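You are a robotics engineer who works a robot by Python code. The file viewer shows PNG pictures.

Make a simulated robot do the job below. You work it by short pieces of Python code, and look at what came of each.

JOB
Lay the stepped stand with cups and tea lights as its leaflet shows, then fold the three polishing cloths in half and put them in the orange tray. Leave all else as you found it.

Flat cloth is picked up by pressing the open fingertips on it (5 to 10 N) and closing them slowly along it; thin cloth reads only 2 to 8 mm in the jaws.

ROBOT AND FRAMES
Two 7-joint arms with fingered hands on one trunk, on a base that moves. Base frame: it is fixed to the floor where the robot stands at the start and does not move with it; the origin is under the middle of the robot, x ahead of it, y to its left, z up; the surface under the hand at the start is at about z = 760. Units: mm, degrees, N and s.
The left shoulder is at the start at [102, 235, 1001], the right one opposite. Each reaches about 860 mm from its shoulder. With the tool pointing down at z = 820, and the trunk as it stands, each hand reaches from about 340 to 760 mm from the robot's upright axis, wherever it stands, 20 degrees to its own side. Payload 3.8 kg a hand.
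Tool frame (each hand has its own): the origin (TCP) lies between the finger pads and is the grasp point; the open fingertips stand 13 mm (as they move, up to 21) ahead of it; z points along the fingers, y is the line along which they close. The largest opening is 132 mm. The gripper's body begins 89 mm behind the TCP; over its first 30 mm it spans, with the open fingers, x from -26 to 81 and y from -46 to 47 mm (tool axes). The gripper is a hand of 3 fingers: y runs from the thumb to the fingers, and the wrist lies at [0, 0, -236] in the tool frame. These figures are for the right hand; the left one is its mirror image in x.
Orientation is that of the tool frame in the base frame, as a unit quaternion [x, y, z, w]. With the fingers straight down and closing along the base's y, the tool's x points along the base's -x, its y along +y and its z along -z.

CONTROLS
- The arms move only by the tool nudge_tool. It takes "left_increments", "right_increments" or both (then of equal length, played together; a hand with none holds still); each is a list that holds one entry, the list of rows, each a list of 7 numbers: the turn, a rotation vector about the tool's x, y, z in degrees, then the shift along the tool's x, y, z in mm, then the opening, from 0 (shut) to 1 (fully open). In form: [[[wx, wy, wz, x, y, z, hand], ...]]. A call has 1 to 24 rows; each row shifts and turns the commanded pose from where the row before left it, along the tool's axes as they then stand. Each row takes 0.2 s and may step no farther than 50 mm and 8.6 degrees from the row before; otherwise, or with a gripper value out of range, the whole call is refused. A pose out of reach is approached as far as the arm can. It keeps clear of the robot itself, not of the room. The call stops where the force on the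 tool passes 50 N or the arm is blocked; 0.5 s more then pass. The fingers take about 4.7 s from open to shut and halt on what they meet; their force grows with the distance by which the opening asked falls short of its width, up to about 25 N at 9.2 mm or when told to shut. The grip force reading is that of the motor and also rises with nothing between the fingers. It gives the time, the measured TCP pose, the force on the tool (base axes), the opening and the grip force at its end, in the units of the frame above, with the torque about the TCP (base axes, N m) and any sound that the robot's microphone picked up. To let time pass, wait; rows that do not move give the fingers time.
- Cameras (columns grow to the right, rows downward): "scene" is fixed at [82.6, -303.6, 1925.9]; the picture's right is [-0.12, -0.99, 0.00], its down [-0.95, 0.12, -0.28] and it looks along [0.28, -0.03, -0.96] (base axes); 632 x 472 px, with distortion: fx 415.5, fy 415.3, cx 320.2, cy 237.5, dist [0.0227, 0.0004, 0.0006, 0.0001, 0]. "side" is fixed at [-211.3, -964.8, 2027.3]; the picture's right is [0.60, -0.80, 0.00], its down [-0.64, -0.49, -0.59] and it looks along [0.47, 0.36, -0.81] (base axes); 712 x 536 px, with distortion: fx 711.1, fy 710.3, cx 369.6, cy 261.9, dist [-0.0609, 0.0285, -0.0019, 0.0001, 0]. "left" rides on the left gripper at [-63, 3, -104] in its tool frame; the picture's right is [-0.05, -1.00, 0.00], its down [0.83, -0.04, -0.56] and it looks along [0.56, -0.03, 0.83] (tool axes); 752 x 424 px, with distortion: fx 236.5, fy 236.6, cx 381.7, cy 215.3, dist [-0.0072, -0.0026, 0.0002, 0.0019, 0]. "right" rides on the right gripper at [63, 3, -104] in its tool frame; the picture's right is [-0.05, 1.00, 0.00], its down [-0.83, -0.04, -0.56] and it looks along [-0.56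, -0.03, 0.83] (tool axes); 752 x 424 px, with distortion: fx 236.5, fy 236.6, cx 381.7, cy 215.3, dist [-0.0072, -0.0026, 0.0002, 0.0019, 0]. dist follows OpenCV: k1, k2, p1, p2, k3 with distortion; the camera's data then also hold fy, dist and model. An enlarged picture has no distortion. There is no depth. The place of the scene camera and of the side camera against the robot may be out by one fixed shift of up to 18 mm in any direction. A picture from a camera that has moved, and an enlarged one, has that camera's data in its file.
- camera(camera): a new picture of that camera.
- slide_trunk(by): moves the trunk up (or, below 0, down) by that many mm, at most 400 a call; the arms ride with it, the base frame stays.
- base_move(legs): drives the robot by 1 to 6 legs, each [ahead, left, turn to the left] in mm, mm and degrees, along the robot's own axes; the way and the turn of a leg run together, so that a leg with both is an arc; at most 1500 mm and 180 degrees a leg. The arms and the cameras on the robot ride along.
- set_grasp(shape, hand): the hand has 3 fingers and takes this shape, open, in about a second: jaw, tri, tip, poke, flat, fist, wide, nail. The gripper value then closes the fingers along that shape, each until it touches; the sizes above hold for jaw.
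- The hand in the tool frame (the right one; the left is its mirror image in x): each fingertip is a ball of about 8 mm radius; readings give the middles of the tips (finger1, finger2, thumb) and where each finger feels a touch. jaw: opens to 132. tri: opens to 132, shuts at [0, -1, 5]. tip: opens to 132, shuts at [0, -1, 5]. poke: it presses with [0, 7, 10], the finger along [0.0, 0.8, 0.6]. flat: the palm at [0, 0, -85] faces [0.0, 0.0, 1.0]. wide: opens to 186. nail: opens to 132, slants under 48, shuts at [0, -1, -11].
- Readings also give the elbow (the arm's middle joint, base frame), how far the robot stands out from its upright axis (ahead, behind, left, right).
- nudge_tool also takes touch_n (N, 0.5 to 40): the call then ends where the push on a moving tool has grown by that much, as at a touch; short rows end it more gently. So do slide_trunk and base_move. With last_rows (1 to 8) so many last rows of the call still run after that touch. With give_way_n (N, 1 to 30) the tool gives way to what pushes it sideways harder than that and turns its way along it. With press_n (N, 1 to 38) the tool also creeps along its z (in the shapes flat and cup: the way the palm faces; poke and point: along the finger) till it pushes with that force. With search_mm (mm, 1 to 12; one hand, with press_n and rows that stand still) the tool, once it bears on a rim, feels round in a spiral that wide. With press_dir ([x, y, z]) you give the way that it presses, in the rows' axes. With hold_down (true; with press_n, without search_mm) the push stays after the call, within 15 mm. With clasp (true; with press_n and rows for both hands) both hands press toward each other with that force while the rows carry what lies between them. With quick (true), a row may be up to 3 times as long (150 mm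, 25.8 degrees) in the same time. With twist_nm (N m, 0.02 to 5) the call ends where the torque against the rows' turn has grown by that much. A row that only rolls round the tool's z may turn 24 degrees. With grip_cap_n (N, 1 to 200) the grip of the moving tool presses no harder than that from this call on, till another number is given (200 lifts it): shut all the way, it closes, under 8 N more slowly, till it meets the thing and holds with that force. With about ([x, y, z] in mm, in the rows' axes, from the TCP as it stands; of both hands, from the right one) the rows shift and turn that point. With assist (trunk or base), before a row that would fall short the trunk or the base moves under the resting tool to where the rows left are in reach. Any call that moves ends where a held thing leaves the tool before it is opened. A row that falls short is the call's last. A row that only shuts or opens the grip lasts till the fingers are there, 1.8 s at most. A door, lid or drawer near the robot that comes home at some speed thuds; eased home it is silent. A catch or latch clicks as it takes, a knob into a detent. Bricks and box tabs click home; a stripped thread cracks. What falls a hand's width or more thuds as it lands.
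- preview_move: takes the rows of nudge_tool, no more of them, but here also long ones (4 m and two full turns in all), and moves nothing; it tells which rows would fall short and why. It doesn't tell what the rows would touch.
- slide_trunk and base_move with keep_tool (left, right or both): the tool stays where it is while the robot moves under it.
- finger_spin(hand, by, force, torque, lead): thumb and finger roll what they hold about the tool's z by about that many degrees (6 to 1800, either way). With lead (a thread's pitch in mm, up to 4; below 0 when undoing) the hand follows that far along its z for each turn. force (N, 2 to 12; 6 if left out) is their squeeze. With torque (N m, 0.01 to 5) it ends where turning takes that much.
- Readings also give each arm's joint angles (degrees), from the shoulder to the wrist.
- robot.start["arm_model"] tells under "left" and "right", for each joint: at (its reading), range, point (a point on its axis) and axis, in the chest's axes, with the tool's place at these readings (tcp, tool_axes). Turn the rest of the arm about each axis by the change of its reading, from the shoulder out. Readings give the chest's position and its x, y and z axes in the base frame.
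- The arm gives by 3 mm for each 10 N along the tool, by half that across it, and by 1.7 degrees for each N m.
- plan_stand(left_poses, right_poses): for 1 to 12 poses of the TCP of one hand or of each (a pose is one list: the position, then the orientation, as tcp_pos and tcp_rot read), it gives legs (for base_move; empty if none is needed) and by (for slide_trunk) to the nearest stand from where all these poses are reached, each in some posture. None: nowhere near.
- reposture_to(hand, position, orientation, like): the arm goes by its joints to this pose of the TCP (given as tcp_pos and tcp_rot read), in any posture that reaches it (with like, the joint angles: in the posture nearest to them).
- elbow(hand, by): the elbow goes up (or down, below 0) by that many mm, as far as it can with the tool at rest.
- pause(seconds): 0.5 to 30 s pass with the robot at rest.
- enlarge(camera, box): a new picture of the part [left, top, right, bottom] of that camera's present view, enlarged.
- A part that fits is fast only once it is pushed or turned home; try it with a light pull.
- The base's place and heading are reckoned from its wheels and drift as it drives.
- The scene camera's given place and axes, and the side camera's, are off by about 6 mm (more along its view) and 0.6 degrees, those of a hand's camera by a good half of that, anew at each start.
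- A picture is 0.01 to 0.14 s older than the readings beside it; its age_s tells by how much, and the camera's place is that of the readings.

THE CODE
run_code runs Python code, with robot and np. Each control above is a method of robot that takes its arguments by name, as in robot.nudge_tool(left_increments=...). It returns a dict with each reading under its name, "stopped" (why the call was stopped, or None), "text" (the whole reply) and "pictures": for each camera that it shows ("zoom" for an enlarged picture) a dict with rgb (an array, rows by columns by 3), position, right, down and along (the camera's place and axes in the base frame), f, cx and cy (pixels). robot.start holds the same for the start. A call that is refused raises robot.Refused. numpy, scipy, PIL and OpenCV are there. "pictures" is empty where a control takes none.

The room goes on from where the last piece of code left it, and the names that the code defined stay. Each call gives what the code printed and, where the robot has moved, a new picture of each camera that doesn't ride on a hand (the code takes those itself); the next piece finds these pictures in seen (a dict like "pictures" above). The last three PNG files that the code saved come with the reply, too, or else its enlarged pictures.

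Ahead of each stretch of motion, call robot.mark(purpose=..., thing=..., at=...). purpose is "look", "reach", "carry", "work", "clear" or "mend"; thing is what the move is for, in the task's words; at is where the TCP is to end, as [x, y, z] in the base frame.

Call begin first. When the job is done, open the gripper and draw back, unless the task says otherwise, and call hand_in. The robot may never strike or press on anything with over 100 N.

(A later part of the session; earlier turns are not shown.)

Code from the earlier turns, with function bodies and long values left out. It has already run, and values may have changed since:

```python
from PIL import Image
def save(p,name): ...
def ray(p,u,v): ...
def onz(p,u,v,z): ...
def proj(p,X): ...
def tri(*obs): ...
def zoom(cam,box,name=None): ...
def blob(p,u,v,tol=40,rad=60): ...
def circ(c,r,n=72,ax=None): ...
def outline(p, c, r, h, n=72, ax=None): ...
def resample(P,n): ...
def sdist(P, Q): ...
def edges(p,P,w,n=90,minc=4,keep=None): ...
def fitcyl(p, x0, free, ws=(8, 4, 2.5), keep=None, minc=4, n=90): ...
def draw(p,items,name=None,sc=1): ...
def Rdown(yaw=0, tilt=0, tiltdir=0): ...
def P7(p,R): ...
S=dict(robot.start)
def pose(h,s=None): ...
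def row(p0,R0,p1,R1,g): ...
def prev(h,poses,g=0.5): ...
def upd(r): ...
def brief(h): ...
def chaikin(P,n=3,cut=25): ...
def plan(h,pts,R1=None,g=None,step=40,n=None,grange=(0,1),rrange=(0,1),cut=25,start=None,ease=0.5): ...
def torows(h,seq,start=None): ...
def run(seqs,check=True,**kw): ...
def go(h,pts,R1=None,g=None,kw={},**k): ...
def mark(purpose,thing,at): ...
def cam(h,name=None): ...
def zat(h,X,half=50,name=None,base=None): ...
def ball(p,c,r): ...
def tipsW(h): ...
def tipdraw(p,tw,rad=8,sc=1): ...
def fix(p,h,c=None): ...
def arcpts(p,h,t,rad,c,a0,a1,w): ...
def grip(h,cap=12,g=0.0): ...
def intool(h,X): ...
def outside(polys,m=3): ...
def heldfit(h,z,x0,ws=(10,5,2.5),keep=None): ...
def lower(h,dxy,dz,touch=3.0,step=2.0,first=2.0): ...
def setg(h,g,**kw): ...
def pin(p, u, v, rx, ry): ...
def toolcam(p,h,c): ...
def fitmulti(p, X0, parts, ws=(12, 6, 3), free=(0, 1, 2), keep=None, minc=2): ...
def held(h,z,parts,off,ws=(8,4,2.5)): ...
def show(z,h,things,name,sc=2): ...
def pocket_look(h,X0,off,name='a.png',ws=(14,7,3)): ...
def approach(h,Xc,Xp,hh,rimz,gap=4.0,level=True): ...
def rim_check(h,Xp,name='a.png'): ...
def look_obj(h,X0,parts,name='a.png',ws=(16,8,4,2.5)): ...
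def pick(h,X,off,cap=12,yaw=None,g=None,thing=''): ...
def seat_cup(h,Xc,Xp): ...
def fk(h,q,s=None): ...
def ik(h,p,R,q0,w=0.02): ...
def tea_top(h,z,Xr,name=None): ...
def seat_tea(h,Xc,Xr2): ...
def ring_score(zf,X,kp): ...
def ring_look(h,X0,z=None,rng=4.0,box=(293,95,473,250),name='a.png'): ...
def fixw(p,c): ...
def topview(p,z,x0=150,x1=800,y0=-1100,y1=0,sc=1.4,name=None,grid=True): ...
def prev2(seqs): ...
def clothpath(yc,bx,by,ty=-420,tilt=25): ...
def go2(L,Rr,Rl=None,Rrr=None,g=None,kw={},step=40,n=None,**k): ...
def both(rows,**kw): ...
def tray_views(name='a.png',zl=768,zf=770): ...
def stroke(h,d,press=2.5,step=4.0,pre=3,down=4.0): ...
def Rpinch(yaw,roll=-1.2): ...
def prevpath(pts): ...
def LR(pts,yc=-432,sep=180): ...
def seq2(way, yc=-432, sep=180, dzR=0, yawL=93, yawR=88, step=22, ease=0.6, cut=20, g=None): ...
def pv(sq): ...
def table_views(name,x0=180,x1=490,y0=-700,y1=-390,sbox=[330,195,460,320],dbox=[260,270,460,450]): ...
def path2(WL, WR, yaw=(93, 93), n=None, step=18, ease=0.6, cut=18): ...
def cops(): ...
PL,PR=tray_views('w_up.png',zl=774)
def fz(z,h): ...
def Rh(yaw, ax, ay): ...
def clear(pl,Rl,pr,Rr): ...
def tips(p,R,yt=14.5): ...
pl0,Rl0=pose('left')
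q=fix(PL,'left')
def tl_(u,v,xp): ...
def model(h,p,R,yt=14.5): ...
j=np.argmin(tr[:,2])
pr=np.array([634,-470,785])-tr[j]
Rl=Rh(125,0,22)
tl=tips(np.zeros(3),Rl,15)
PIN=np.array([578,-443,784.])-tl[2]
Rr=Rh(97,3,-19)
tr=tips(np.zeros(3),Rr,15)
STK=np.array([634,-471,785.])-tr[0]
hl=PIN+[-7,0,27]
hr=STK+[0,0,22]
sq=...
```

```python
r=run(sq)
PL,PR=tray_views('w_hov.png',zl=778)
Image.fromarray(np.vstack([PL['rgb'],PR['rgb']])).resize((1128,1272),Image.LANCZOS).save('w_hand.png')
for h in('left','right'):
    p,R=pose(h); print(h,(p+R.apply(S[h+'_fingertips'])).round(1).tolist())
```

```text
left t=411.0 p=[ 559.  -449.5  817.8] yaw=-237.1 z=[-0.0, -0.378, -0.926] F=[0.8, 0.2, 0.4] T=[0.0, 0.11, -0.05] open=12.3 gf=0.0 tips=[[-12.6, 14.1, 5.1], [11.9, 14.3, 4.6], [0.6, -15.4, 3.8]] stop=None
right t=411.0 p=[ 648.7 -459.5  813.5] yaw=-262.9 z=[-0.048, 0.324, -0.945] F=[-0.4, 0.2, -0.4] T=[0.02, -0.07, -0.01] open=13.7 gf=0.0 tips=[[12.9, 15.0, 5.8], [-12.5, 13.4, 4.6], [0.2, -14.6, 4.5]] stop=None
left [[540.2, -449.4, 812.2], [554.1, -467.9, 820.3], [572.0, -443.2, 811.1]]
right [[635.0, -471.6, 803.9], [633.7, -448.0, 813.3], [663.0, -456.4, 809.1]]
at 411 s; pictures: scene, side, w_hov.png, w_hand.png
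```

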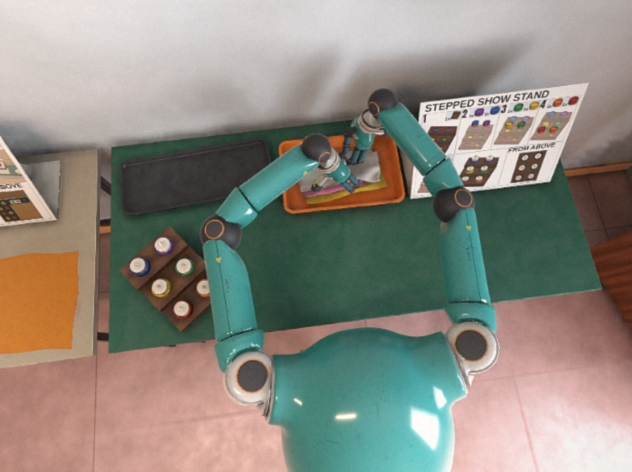

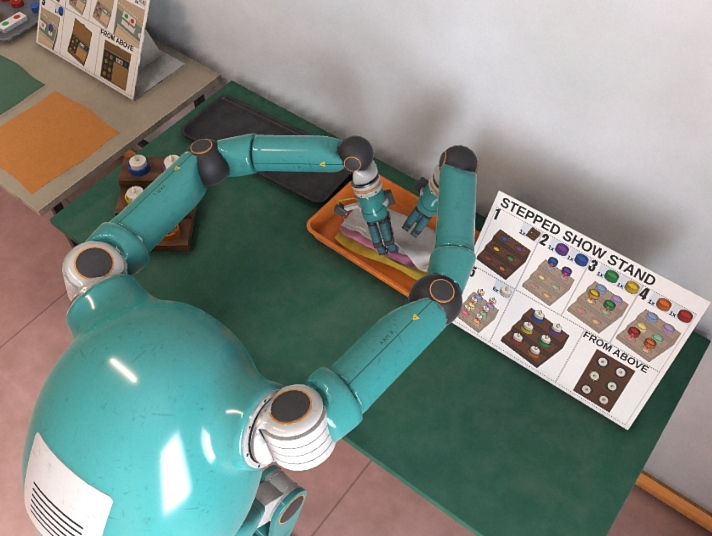

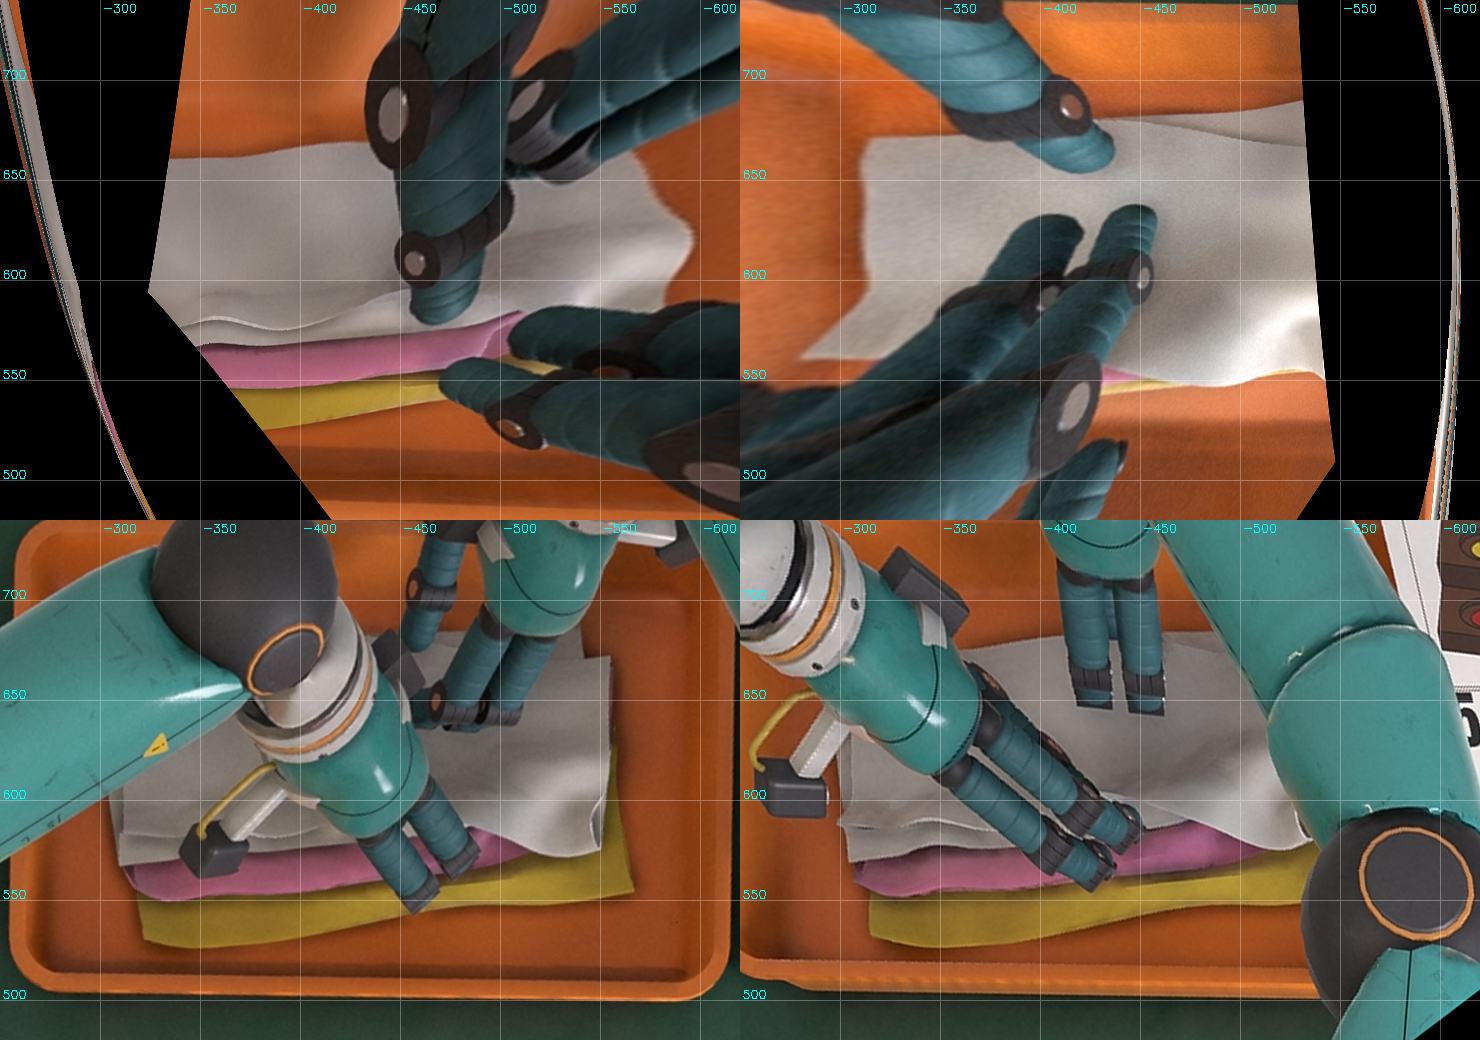

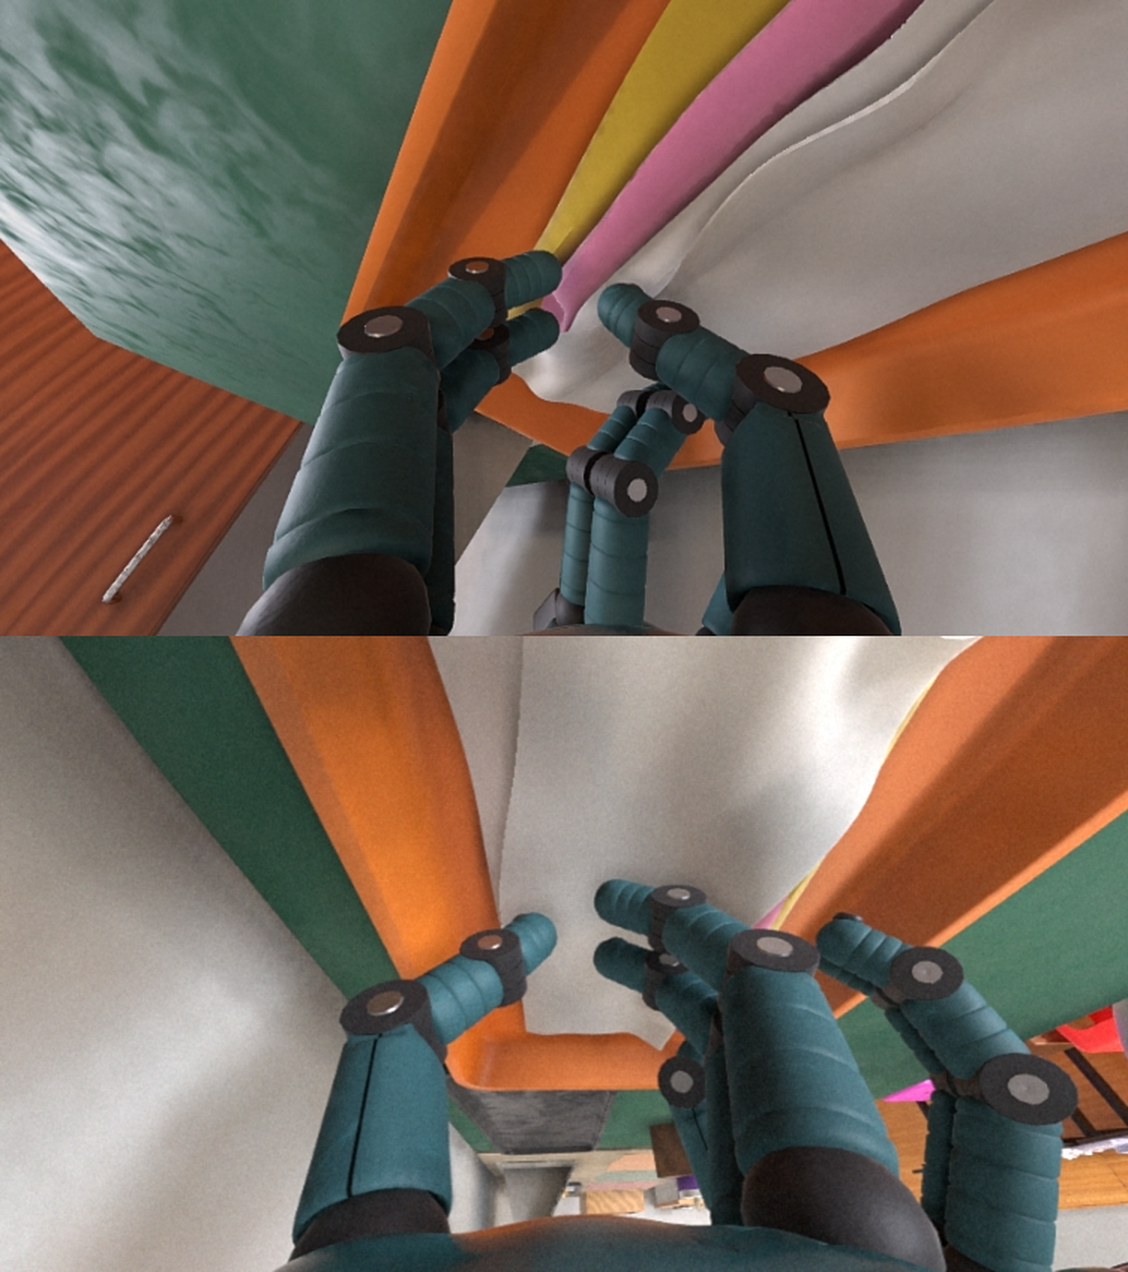

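```python
p,R=pose('left')
offs=[(0,0,-5),(0.5,0,-10),(3,0,-14.5),(5.5,0,-18.5),(7,0,-22),(7,0,-24.5),(7,0,-26.5),(7,0,-28.5),(7,0,-30.5),(7,0,-32.5),(7,0,-34)]
r=run({'left':[(p+np.array(o),R,0.1) for o in offs]},touch_n=3)
p,R=pose('left'); print((p+R.apply(S['left_fingertips'])).round(1).tolist(), r.get('left_touch'))
PL,PR=tray_views('w_pin.png',zl=778)
Image.fromarray(np.vstack([PL['rgb'],PR['rgb']])).resize((1128,1272),Image.LANCZOS).save('w_hand.png')
```

```text
left t=413.4 p=[ 565.3 -450.1  790.5] yaw=-237.1 z=[-0.0, -0.378, -0.926] F=[-0.1, -0.5, 2.1] T=[0.07, 0.05, -0.04] open=12.9 gf=0.1 tips=[[-11.7, 15.1, 5.4], [11.9, 14.3, 4.6], [0.2, -16.3, 4.2]] stop=stopped in row 10 (left hand): the force on the tool changed by as much as was asked; the commanded pose now lies on the row's line, as far along as the tool got
[[546.2, -451.3, 785.2], [560.4, -468.5, 793.0], [578.8, -443.2, 783.1]] None
at 413 s; pictures: scene, side, w_pin.png, w_hand.png
```

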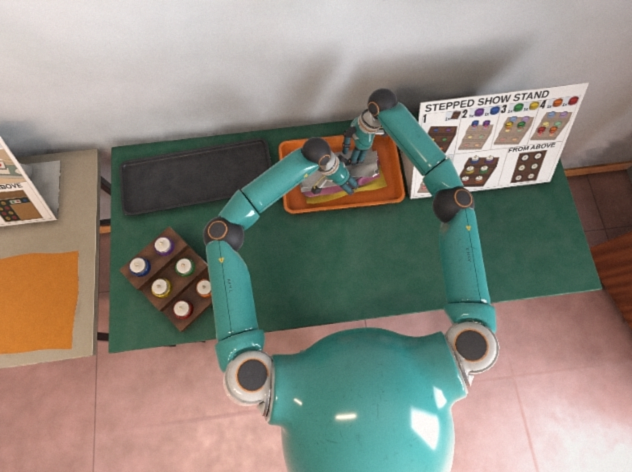

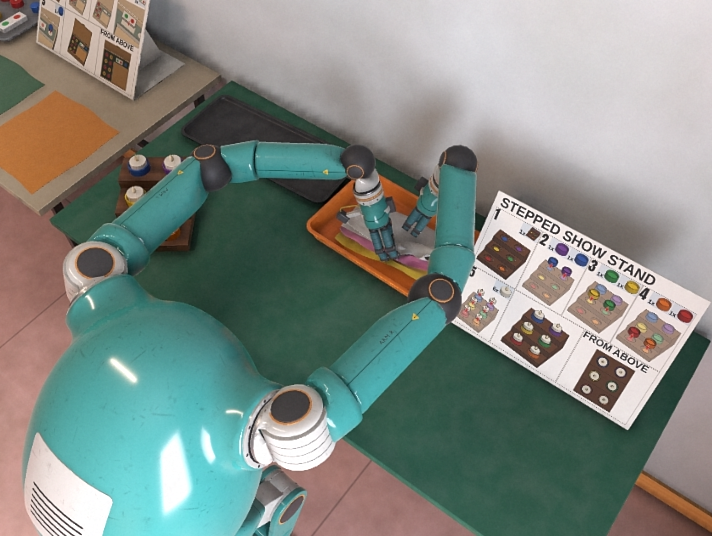

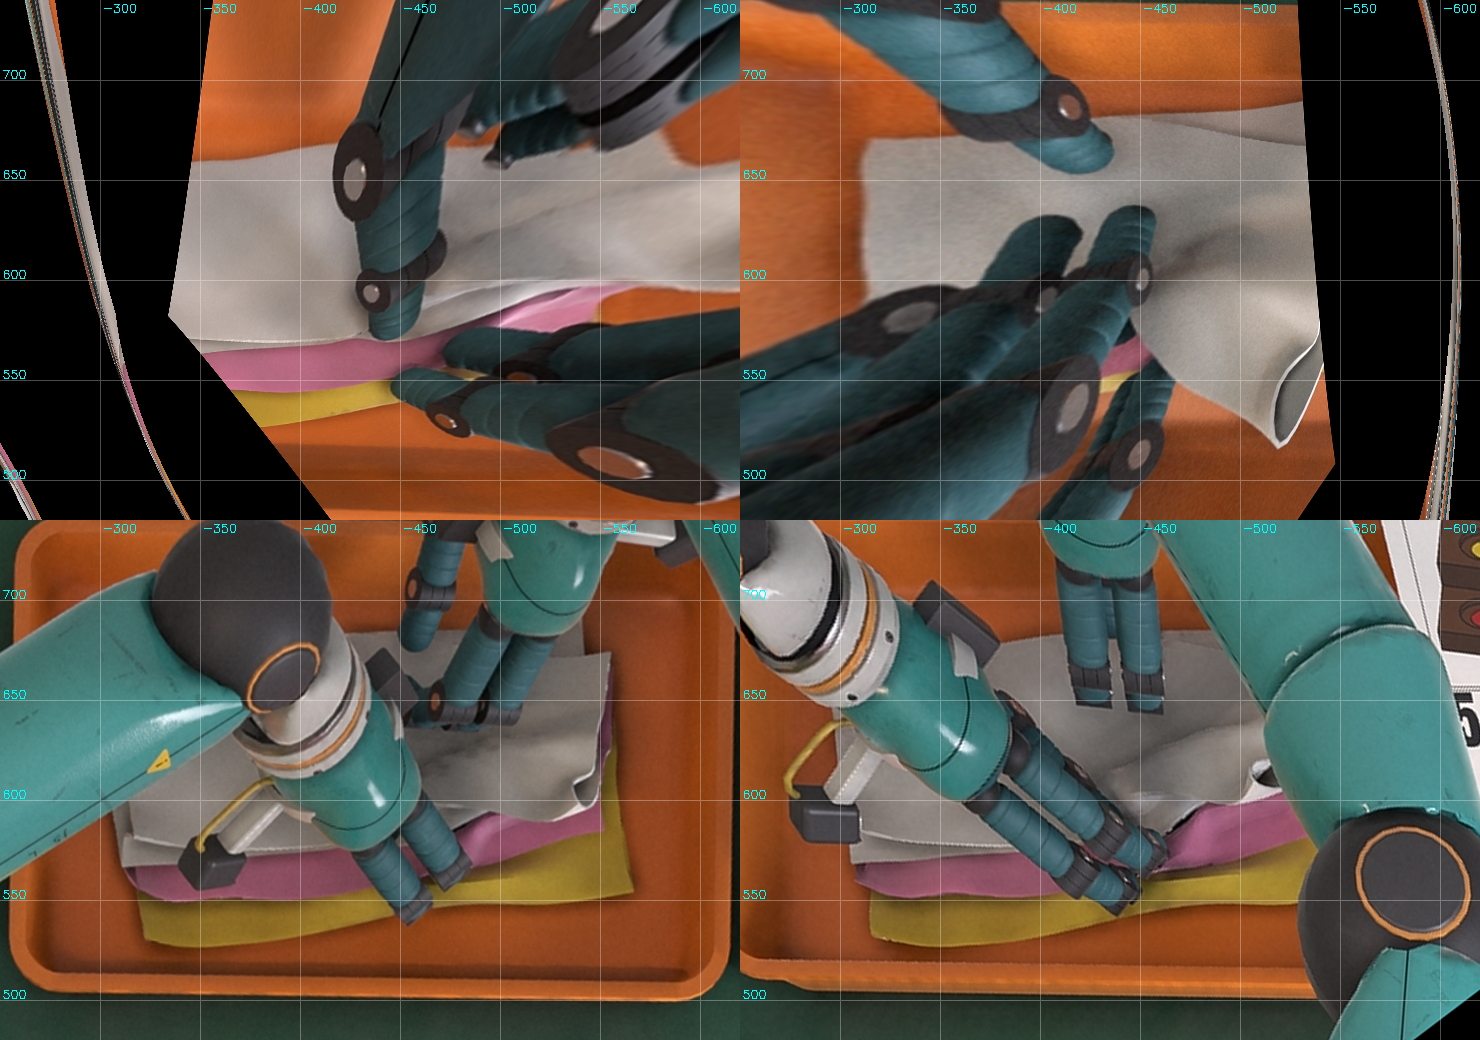

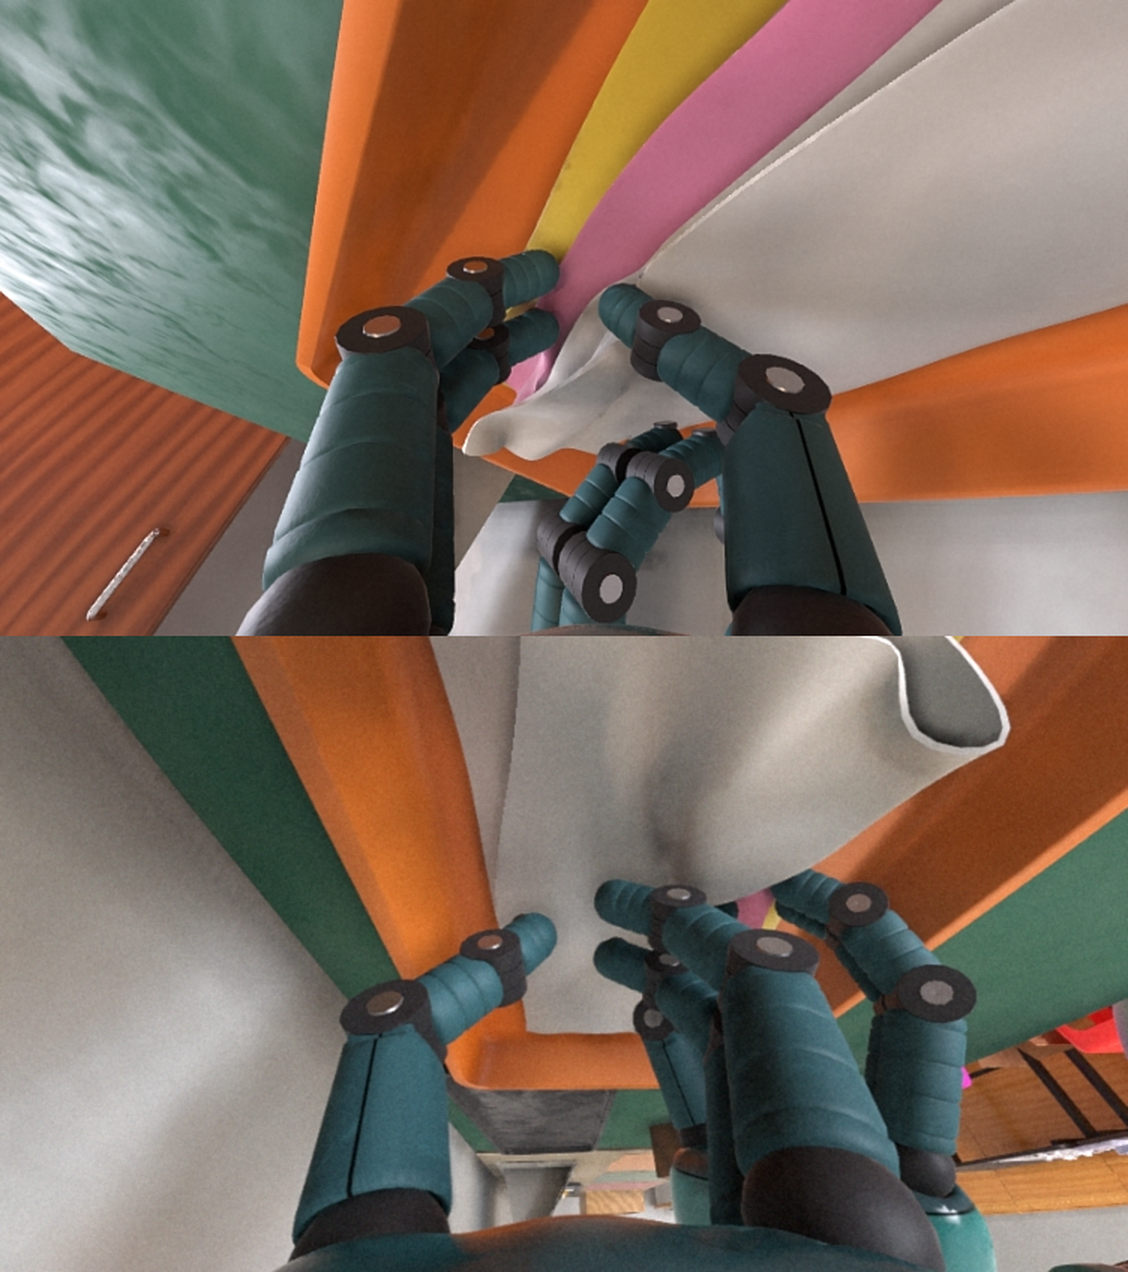

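```python
Z1=zoom('left',[340,140,520,241],'z1.png')
Z2=zoom('left',[290,190,470,320],'z2.png')
Z3=zoom('side',[345,205,435,275],'z3.png')
```

```text
at 413 s; pictures: z1.png, z2.png, z3.png
```

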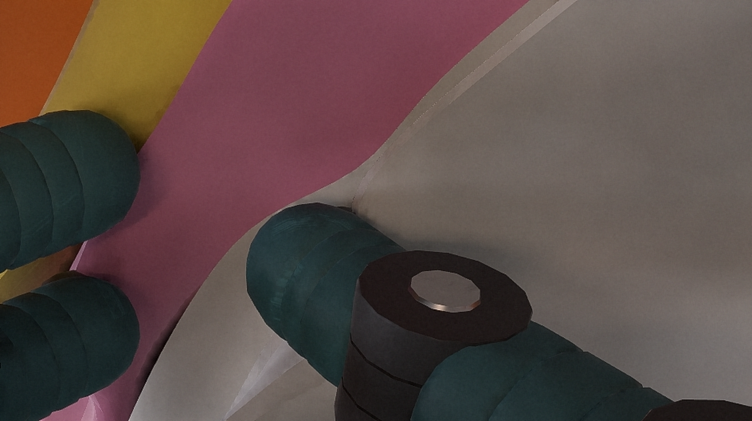

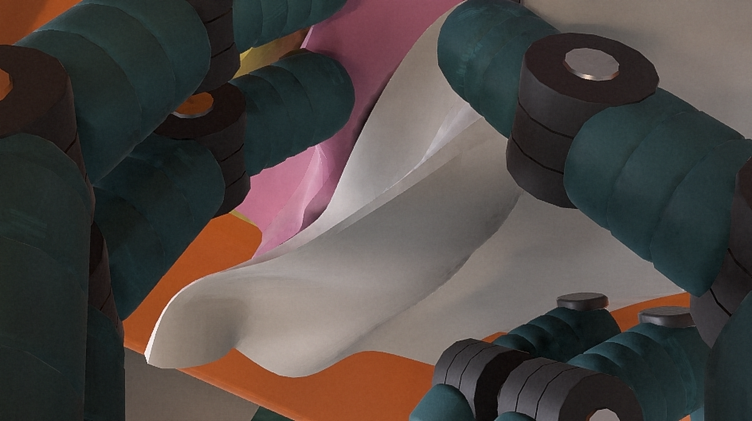

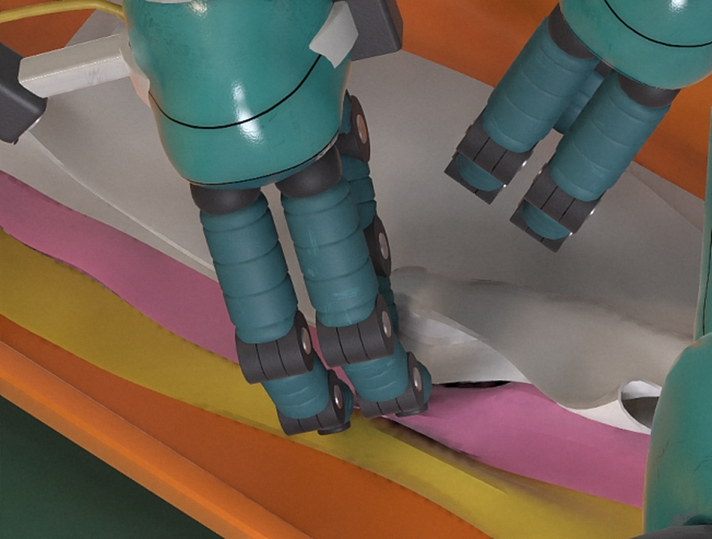

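```python
p,R=pose('right')
mark('mend','white polishing cloth',p+[20,0,-20])
offs=[(0,0,-5),(0,0,-9),(0,0,-12),(0,0,-14),(0,0,-15.5),(0,0,-17),(0,0,-18),(0,0,-19),(0,0,-20),(0,0,-21),(0,0,-22),(0,0,-23),(0,0,-24)]
r=run({'right':[(p+np.array(o),R,0.1) for o in offs]},touch_n=1.5)
p,R=pose('right'); print((p+R.apply(S['right_fingertips'])).round(1).tolist(), r.get('right_touch')); print(brief('left'))
PL,PR=tray_views('w_pin2.png',zl=778)
Image.fromarray(np.vstack([PL['rgb'],PR['rgb']])).resize((1128,1272),Image.LANCZOS).save('w_hand.png')
```

```text
right t=416.5 p=[ 648.2 -459.8  791.2] yaw=-262.9 z=[-0.046, 0.323, -0.945] F=[-0.5, 0.3, 0.2] T=[-0.04, -0.07, -0.01] open=13.7 gf=0.1 tips=[[12.9, 15.0, 5.8], [-12.5, 13.4, 4.6], [0.2, -14.6, 4.5]] stop=None
[[634.5, -471.9, 781.6], [633.2, -448.3, 791.0], [662.5, -456.7, 786.8]] None
left t=416.5 p=[ 565.4 -449.9  790.6] yaw=-237.1 z=[-0.0, -0.378, -0.926] F=[0.2, -0.2, 1.6] T=[0.01, 0.07, -0.04] open=13.7 gf=0.1 tips=[[-11.2, 14.9, 5.7], [11.9, 14.3, 4.6], [0.2, -16.3, 4.2]] stop=None
at 416 s; pictures: scene, side, w_pin2.png, w_hand.png
```

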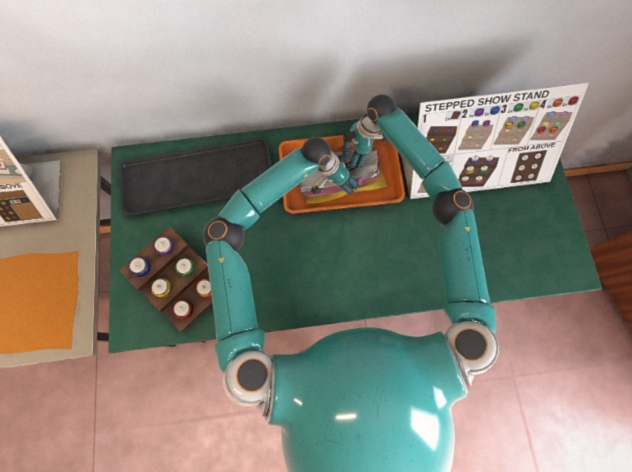

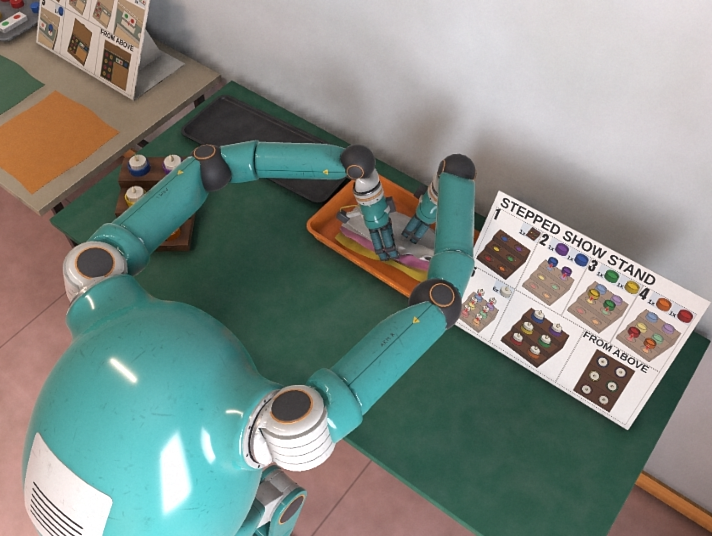

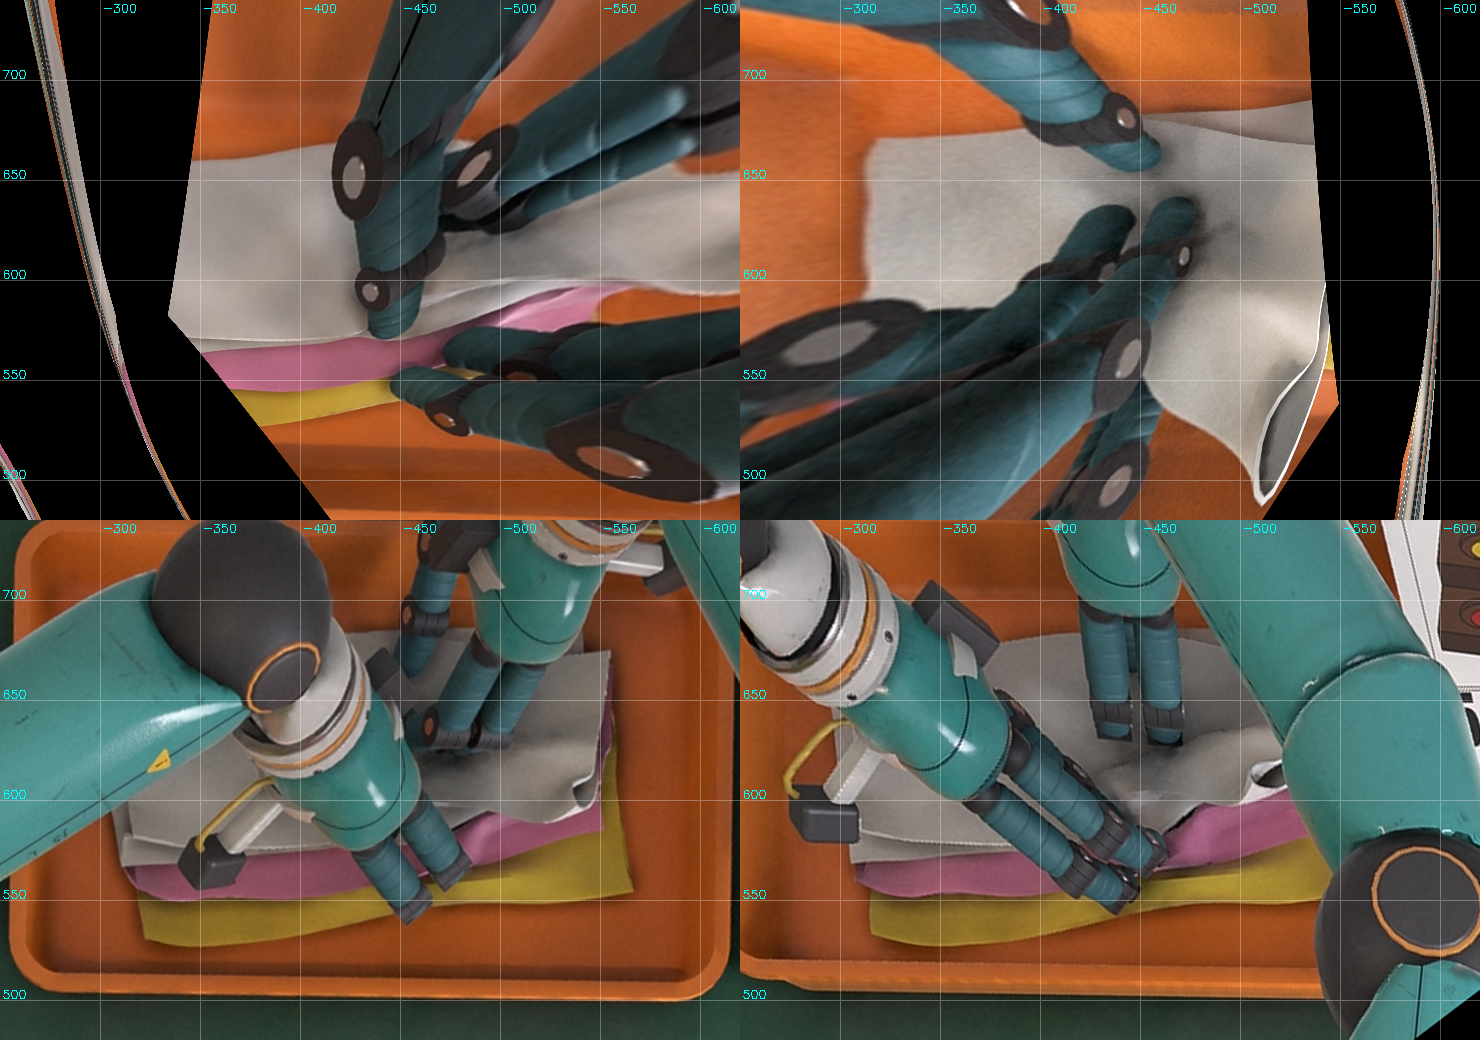

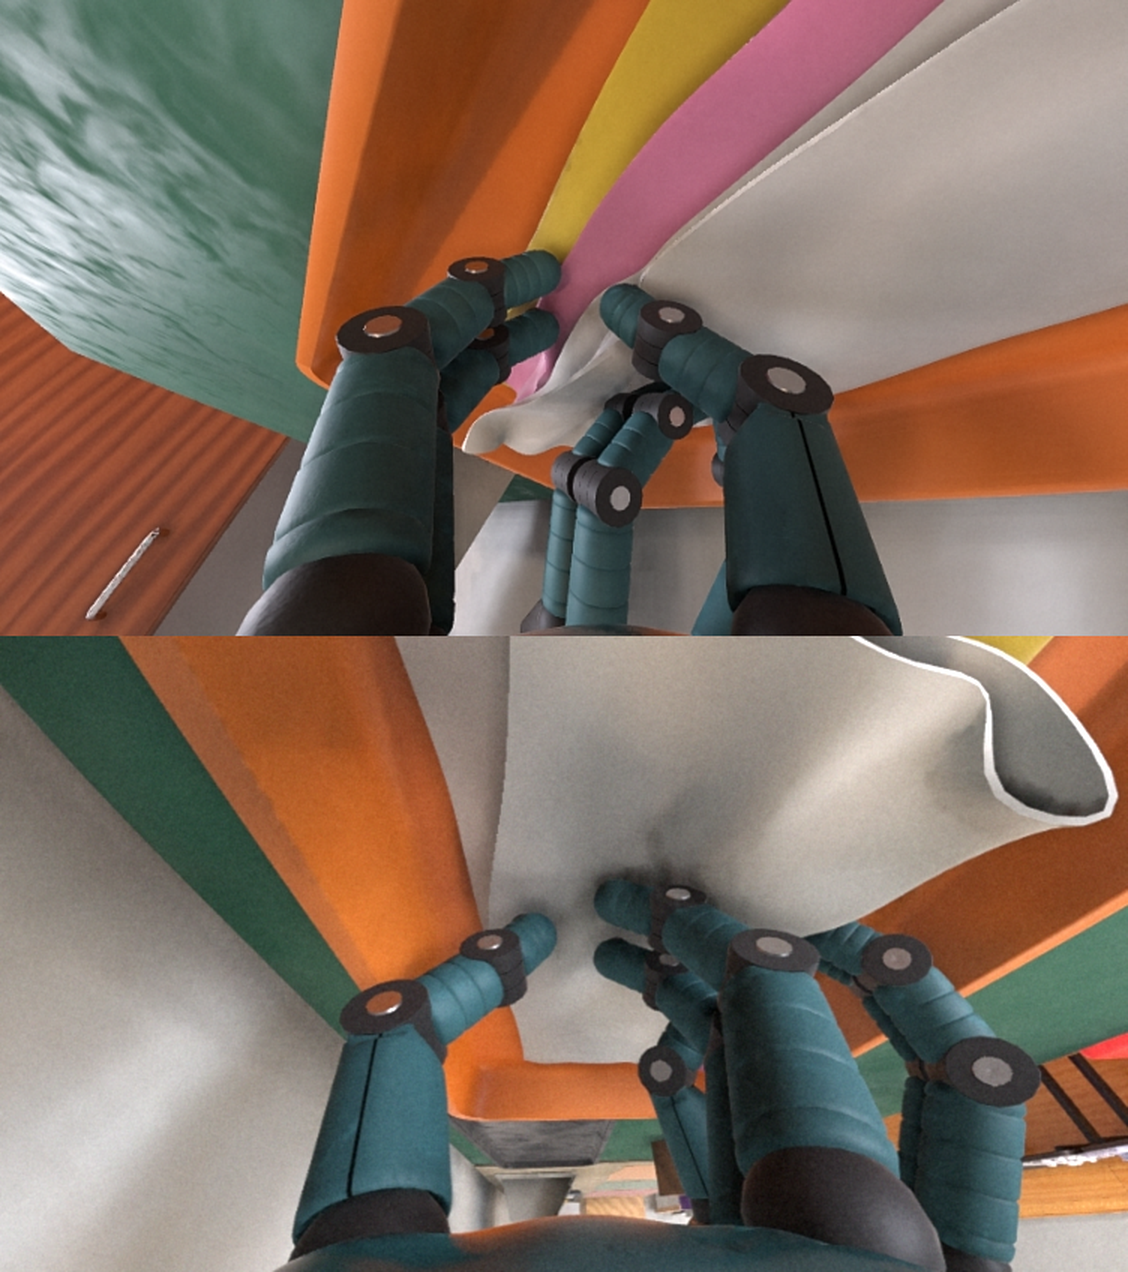

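```python
p,R=pose('right')
offs=[(1.5,0.2,-0.4),(4,0.6,-0.6),(7,1,-0.6),(10,1.5,-0.6),(12,1.8,-0.6)]
r=run({'right':[(p+np.array(o),R,0.1) for o in offs]})
p,R=pose('right'); print((p+R.apply(S['right_fingertips'])).round(1).tolist(), r.get('right_touch')); print(brief('left'))
PL,PR=tray_views('w_str1.png',zl=778)
Image.fromarray(np.vstack([PL['rgb'],PR['rgb']])).resize((1128,1272),Image.LANCZOS).save('w_hand.png')
```

```text
right t=418.0 p=[ 659.8 -457.4  790.1] yaw=-262.9 z=[-0.048, 0.321, -0.946] F=[-2.1, 0.4, 1.4] T=[-0.03, -0.08, -0.05] open=14.0 gf=0.0 tips=[[12.9, 15.0, 5.8], [-12.5, 13.4, 4.6], [0.2, -14.6, 4.5]] stop=None
[[646.1, -469.5, 780.5], [644.8, -445.9, 789.9], [674.1, -454.3, 785.7]] None
left t=418.0 p=[ 565.5 -449.9  790.5] yaw=-237.2 z=[-0.0, -0.378, -0.926] F=[0.9, -0.1, 1.8] T=[0.02, 0.04, -0.04] open=12.6 gf=0.1 tips=[[-12.4, 14.3, 4.9], [11.9, 14.3, 4.6], [0.2, -16.3, 4.2]] stop=None
at 418 s; pictures: scene, side, w_str1.png, w_hand.png
```

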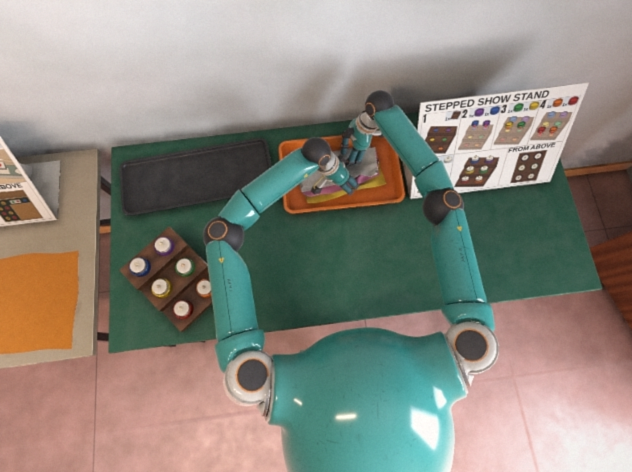

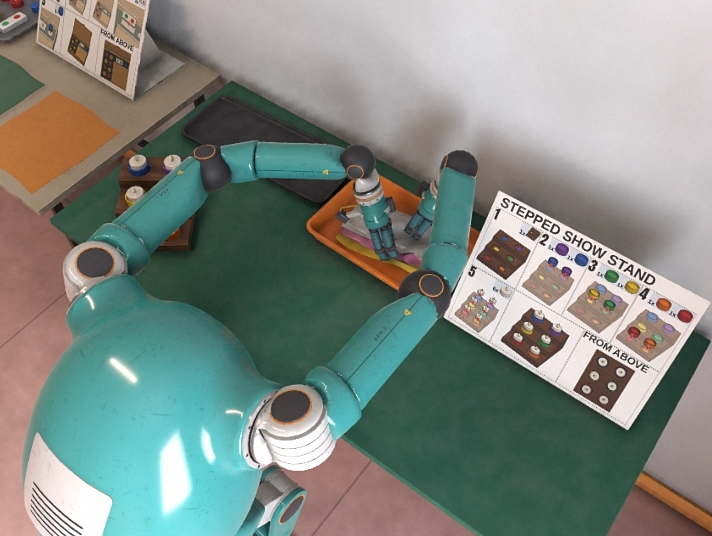

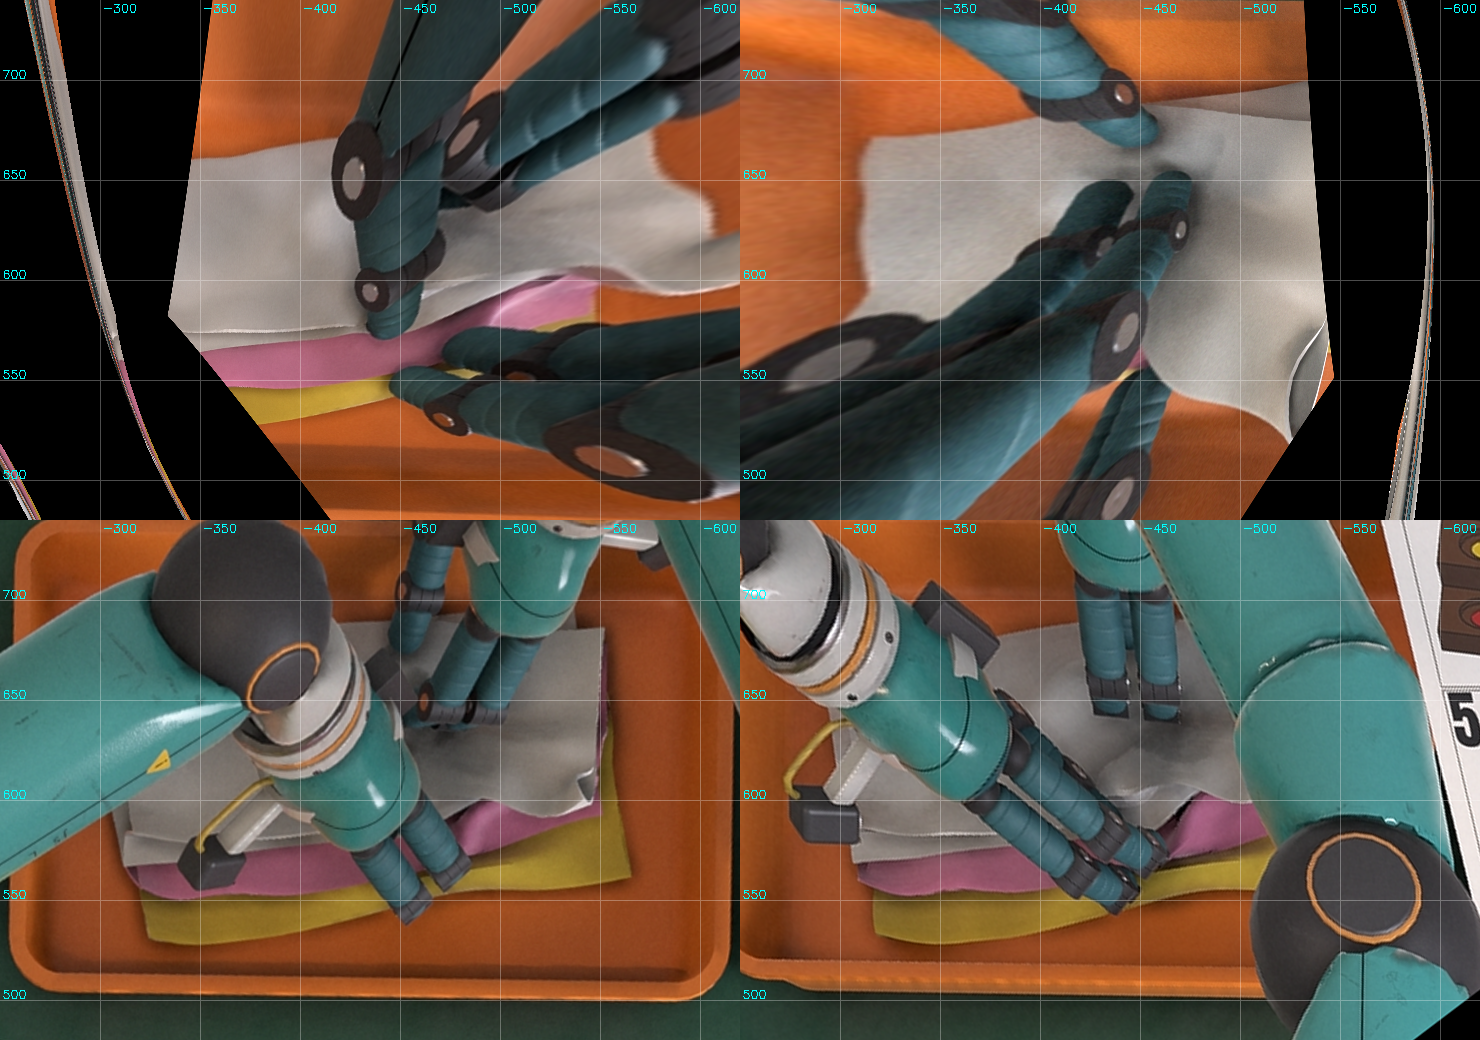

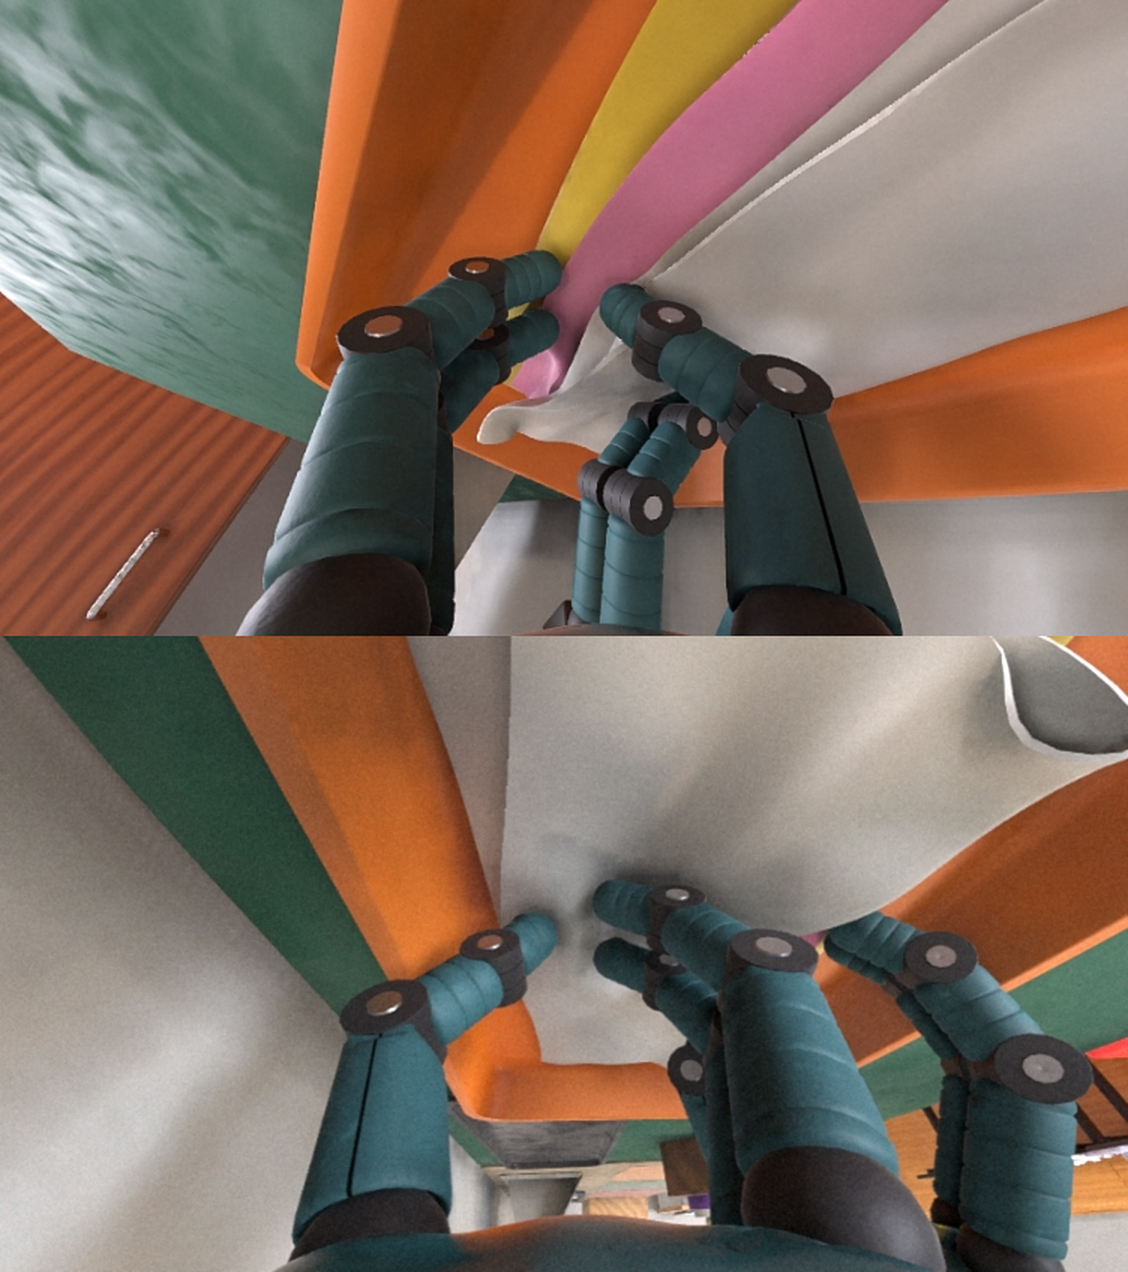

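```python
Z1=zoom('left',[340,140,520,241],'z1.png')
Z2=zoom('left',[290,190,470,320],'z2.png')
Z3=zoom('scene',[318,135,398,205],'z3.png')
```

```text
at 418 s; pictures: z1.png, z2.png, z3.png
```

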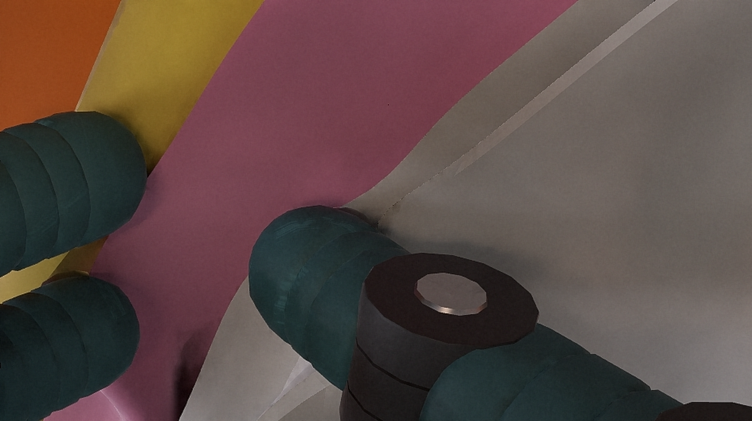

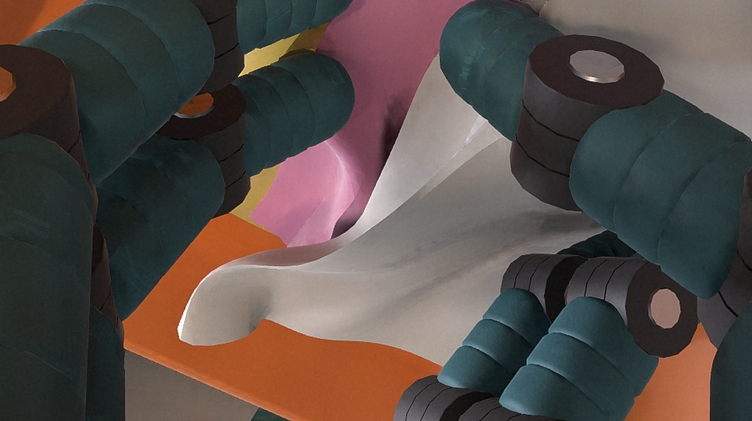

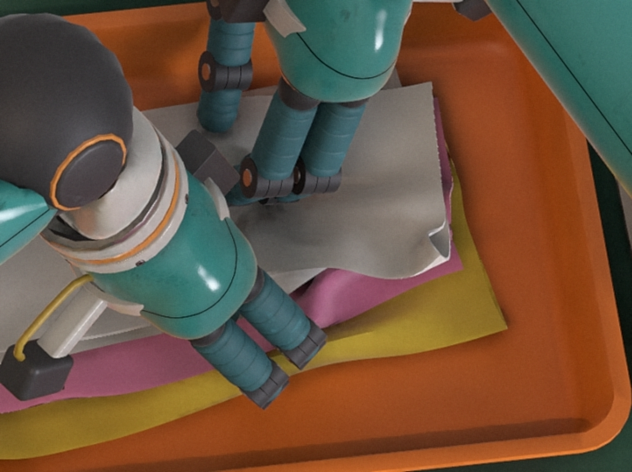

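```python
p,R=pose('left')
mark('mend','white polishing cloth',p+[4,0,-1])
r=run({'left':[(p+np.array(o),R,0.1) for o in [(0,0,2.5),(3.5,-0.5,2.5),(4,-0.5,0.5),(4,-0.5,-1.0),(4,-0.5,-1.6)]]})
p,R=pose('left'); print((p+R.apply(S['left_fingertips'])).round(1).tolist(), r.get('left_touch')); print(brief('right'))
Z1=zoom('left',[340,140,520,241],'z1.png')
Z2=zoom('left',[290,190,470,320],'z2.png')
```

```text
left t=419.7 p=[ 569.6 -450.1  789.6] yaw=-237.1 z=[-0.0, -0.378, -0.926] F=[0.5, 0.7, 3.0] T=[-0.03, 0.03, -0.03] open=12.6 gf=0.0 tips=[[-12.4, 14.3, 4.9], [11.9, 14.3, 4.6], [-0.4, -14.7, 4.1]] stop=None
[[550.8, -450.1, 784.3], [564.7, -468.5, 792.1], [581.4, -443.5, 782.5]] None
right t=419.7 p=[ 660.3 -457.8  790.1] yaw=-262.9 z=[-0.046, 0.323, -0.945] F=[-1.0, 0.5, 1.2] T=[-0.04, -0.1, -0.04] open=13.4 gf=0.2 tips=[[12.3, 14.2, 5.1], [-12.5, 13.4, 4.6], [0.2, -14.6, 4.5]] stop=None
at 420 s; pictures: scene, side, z1.png, z2.png
```

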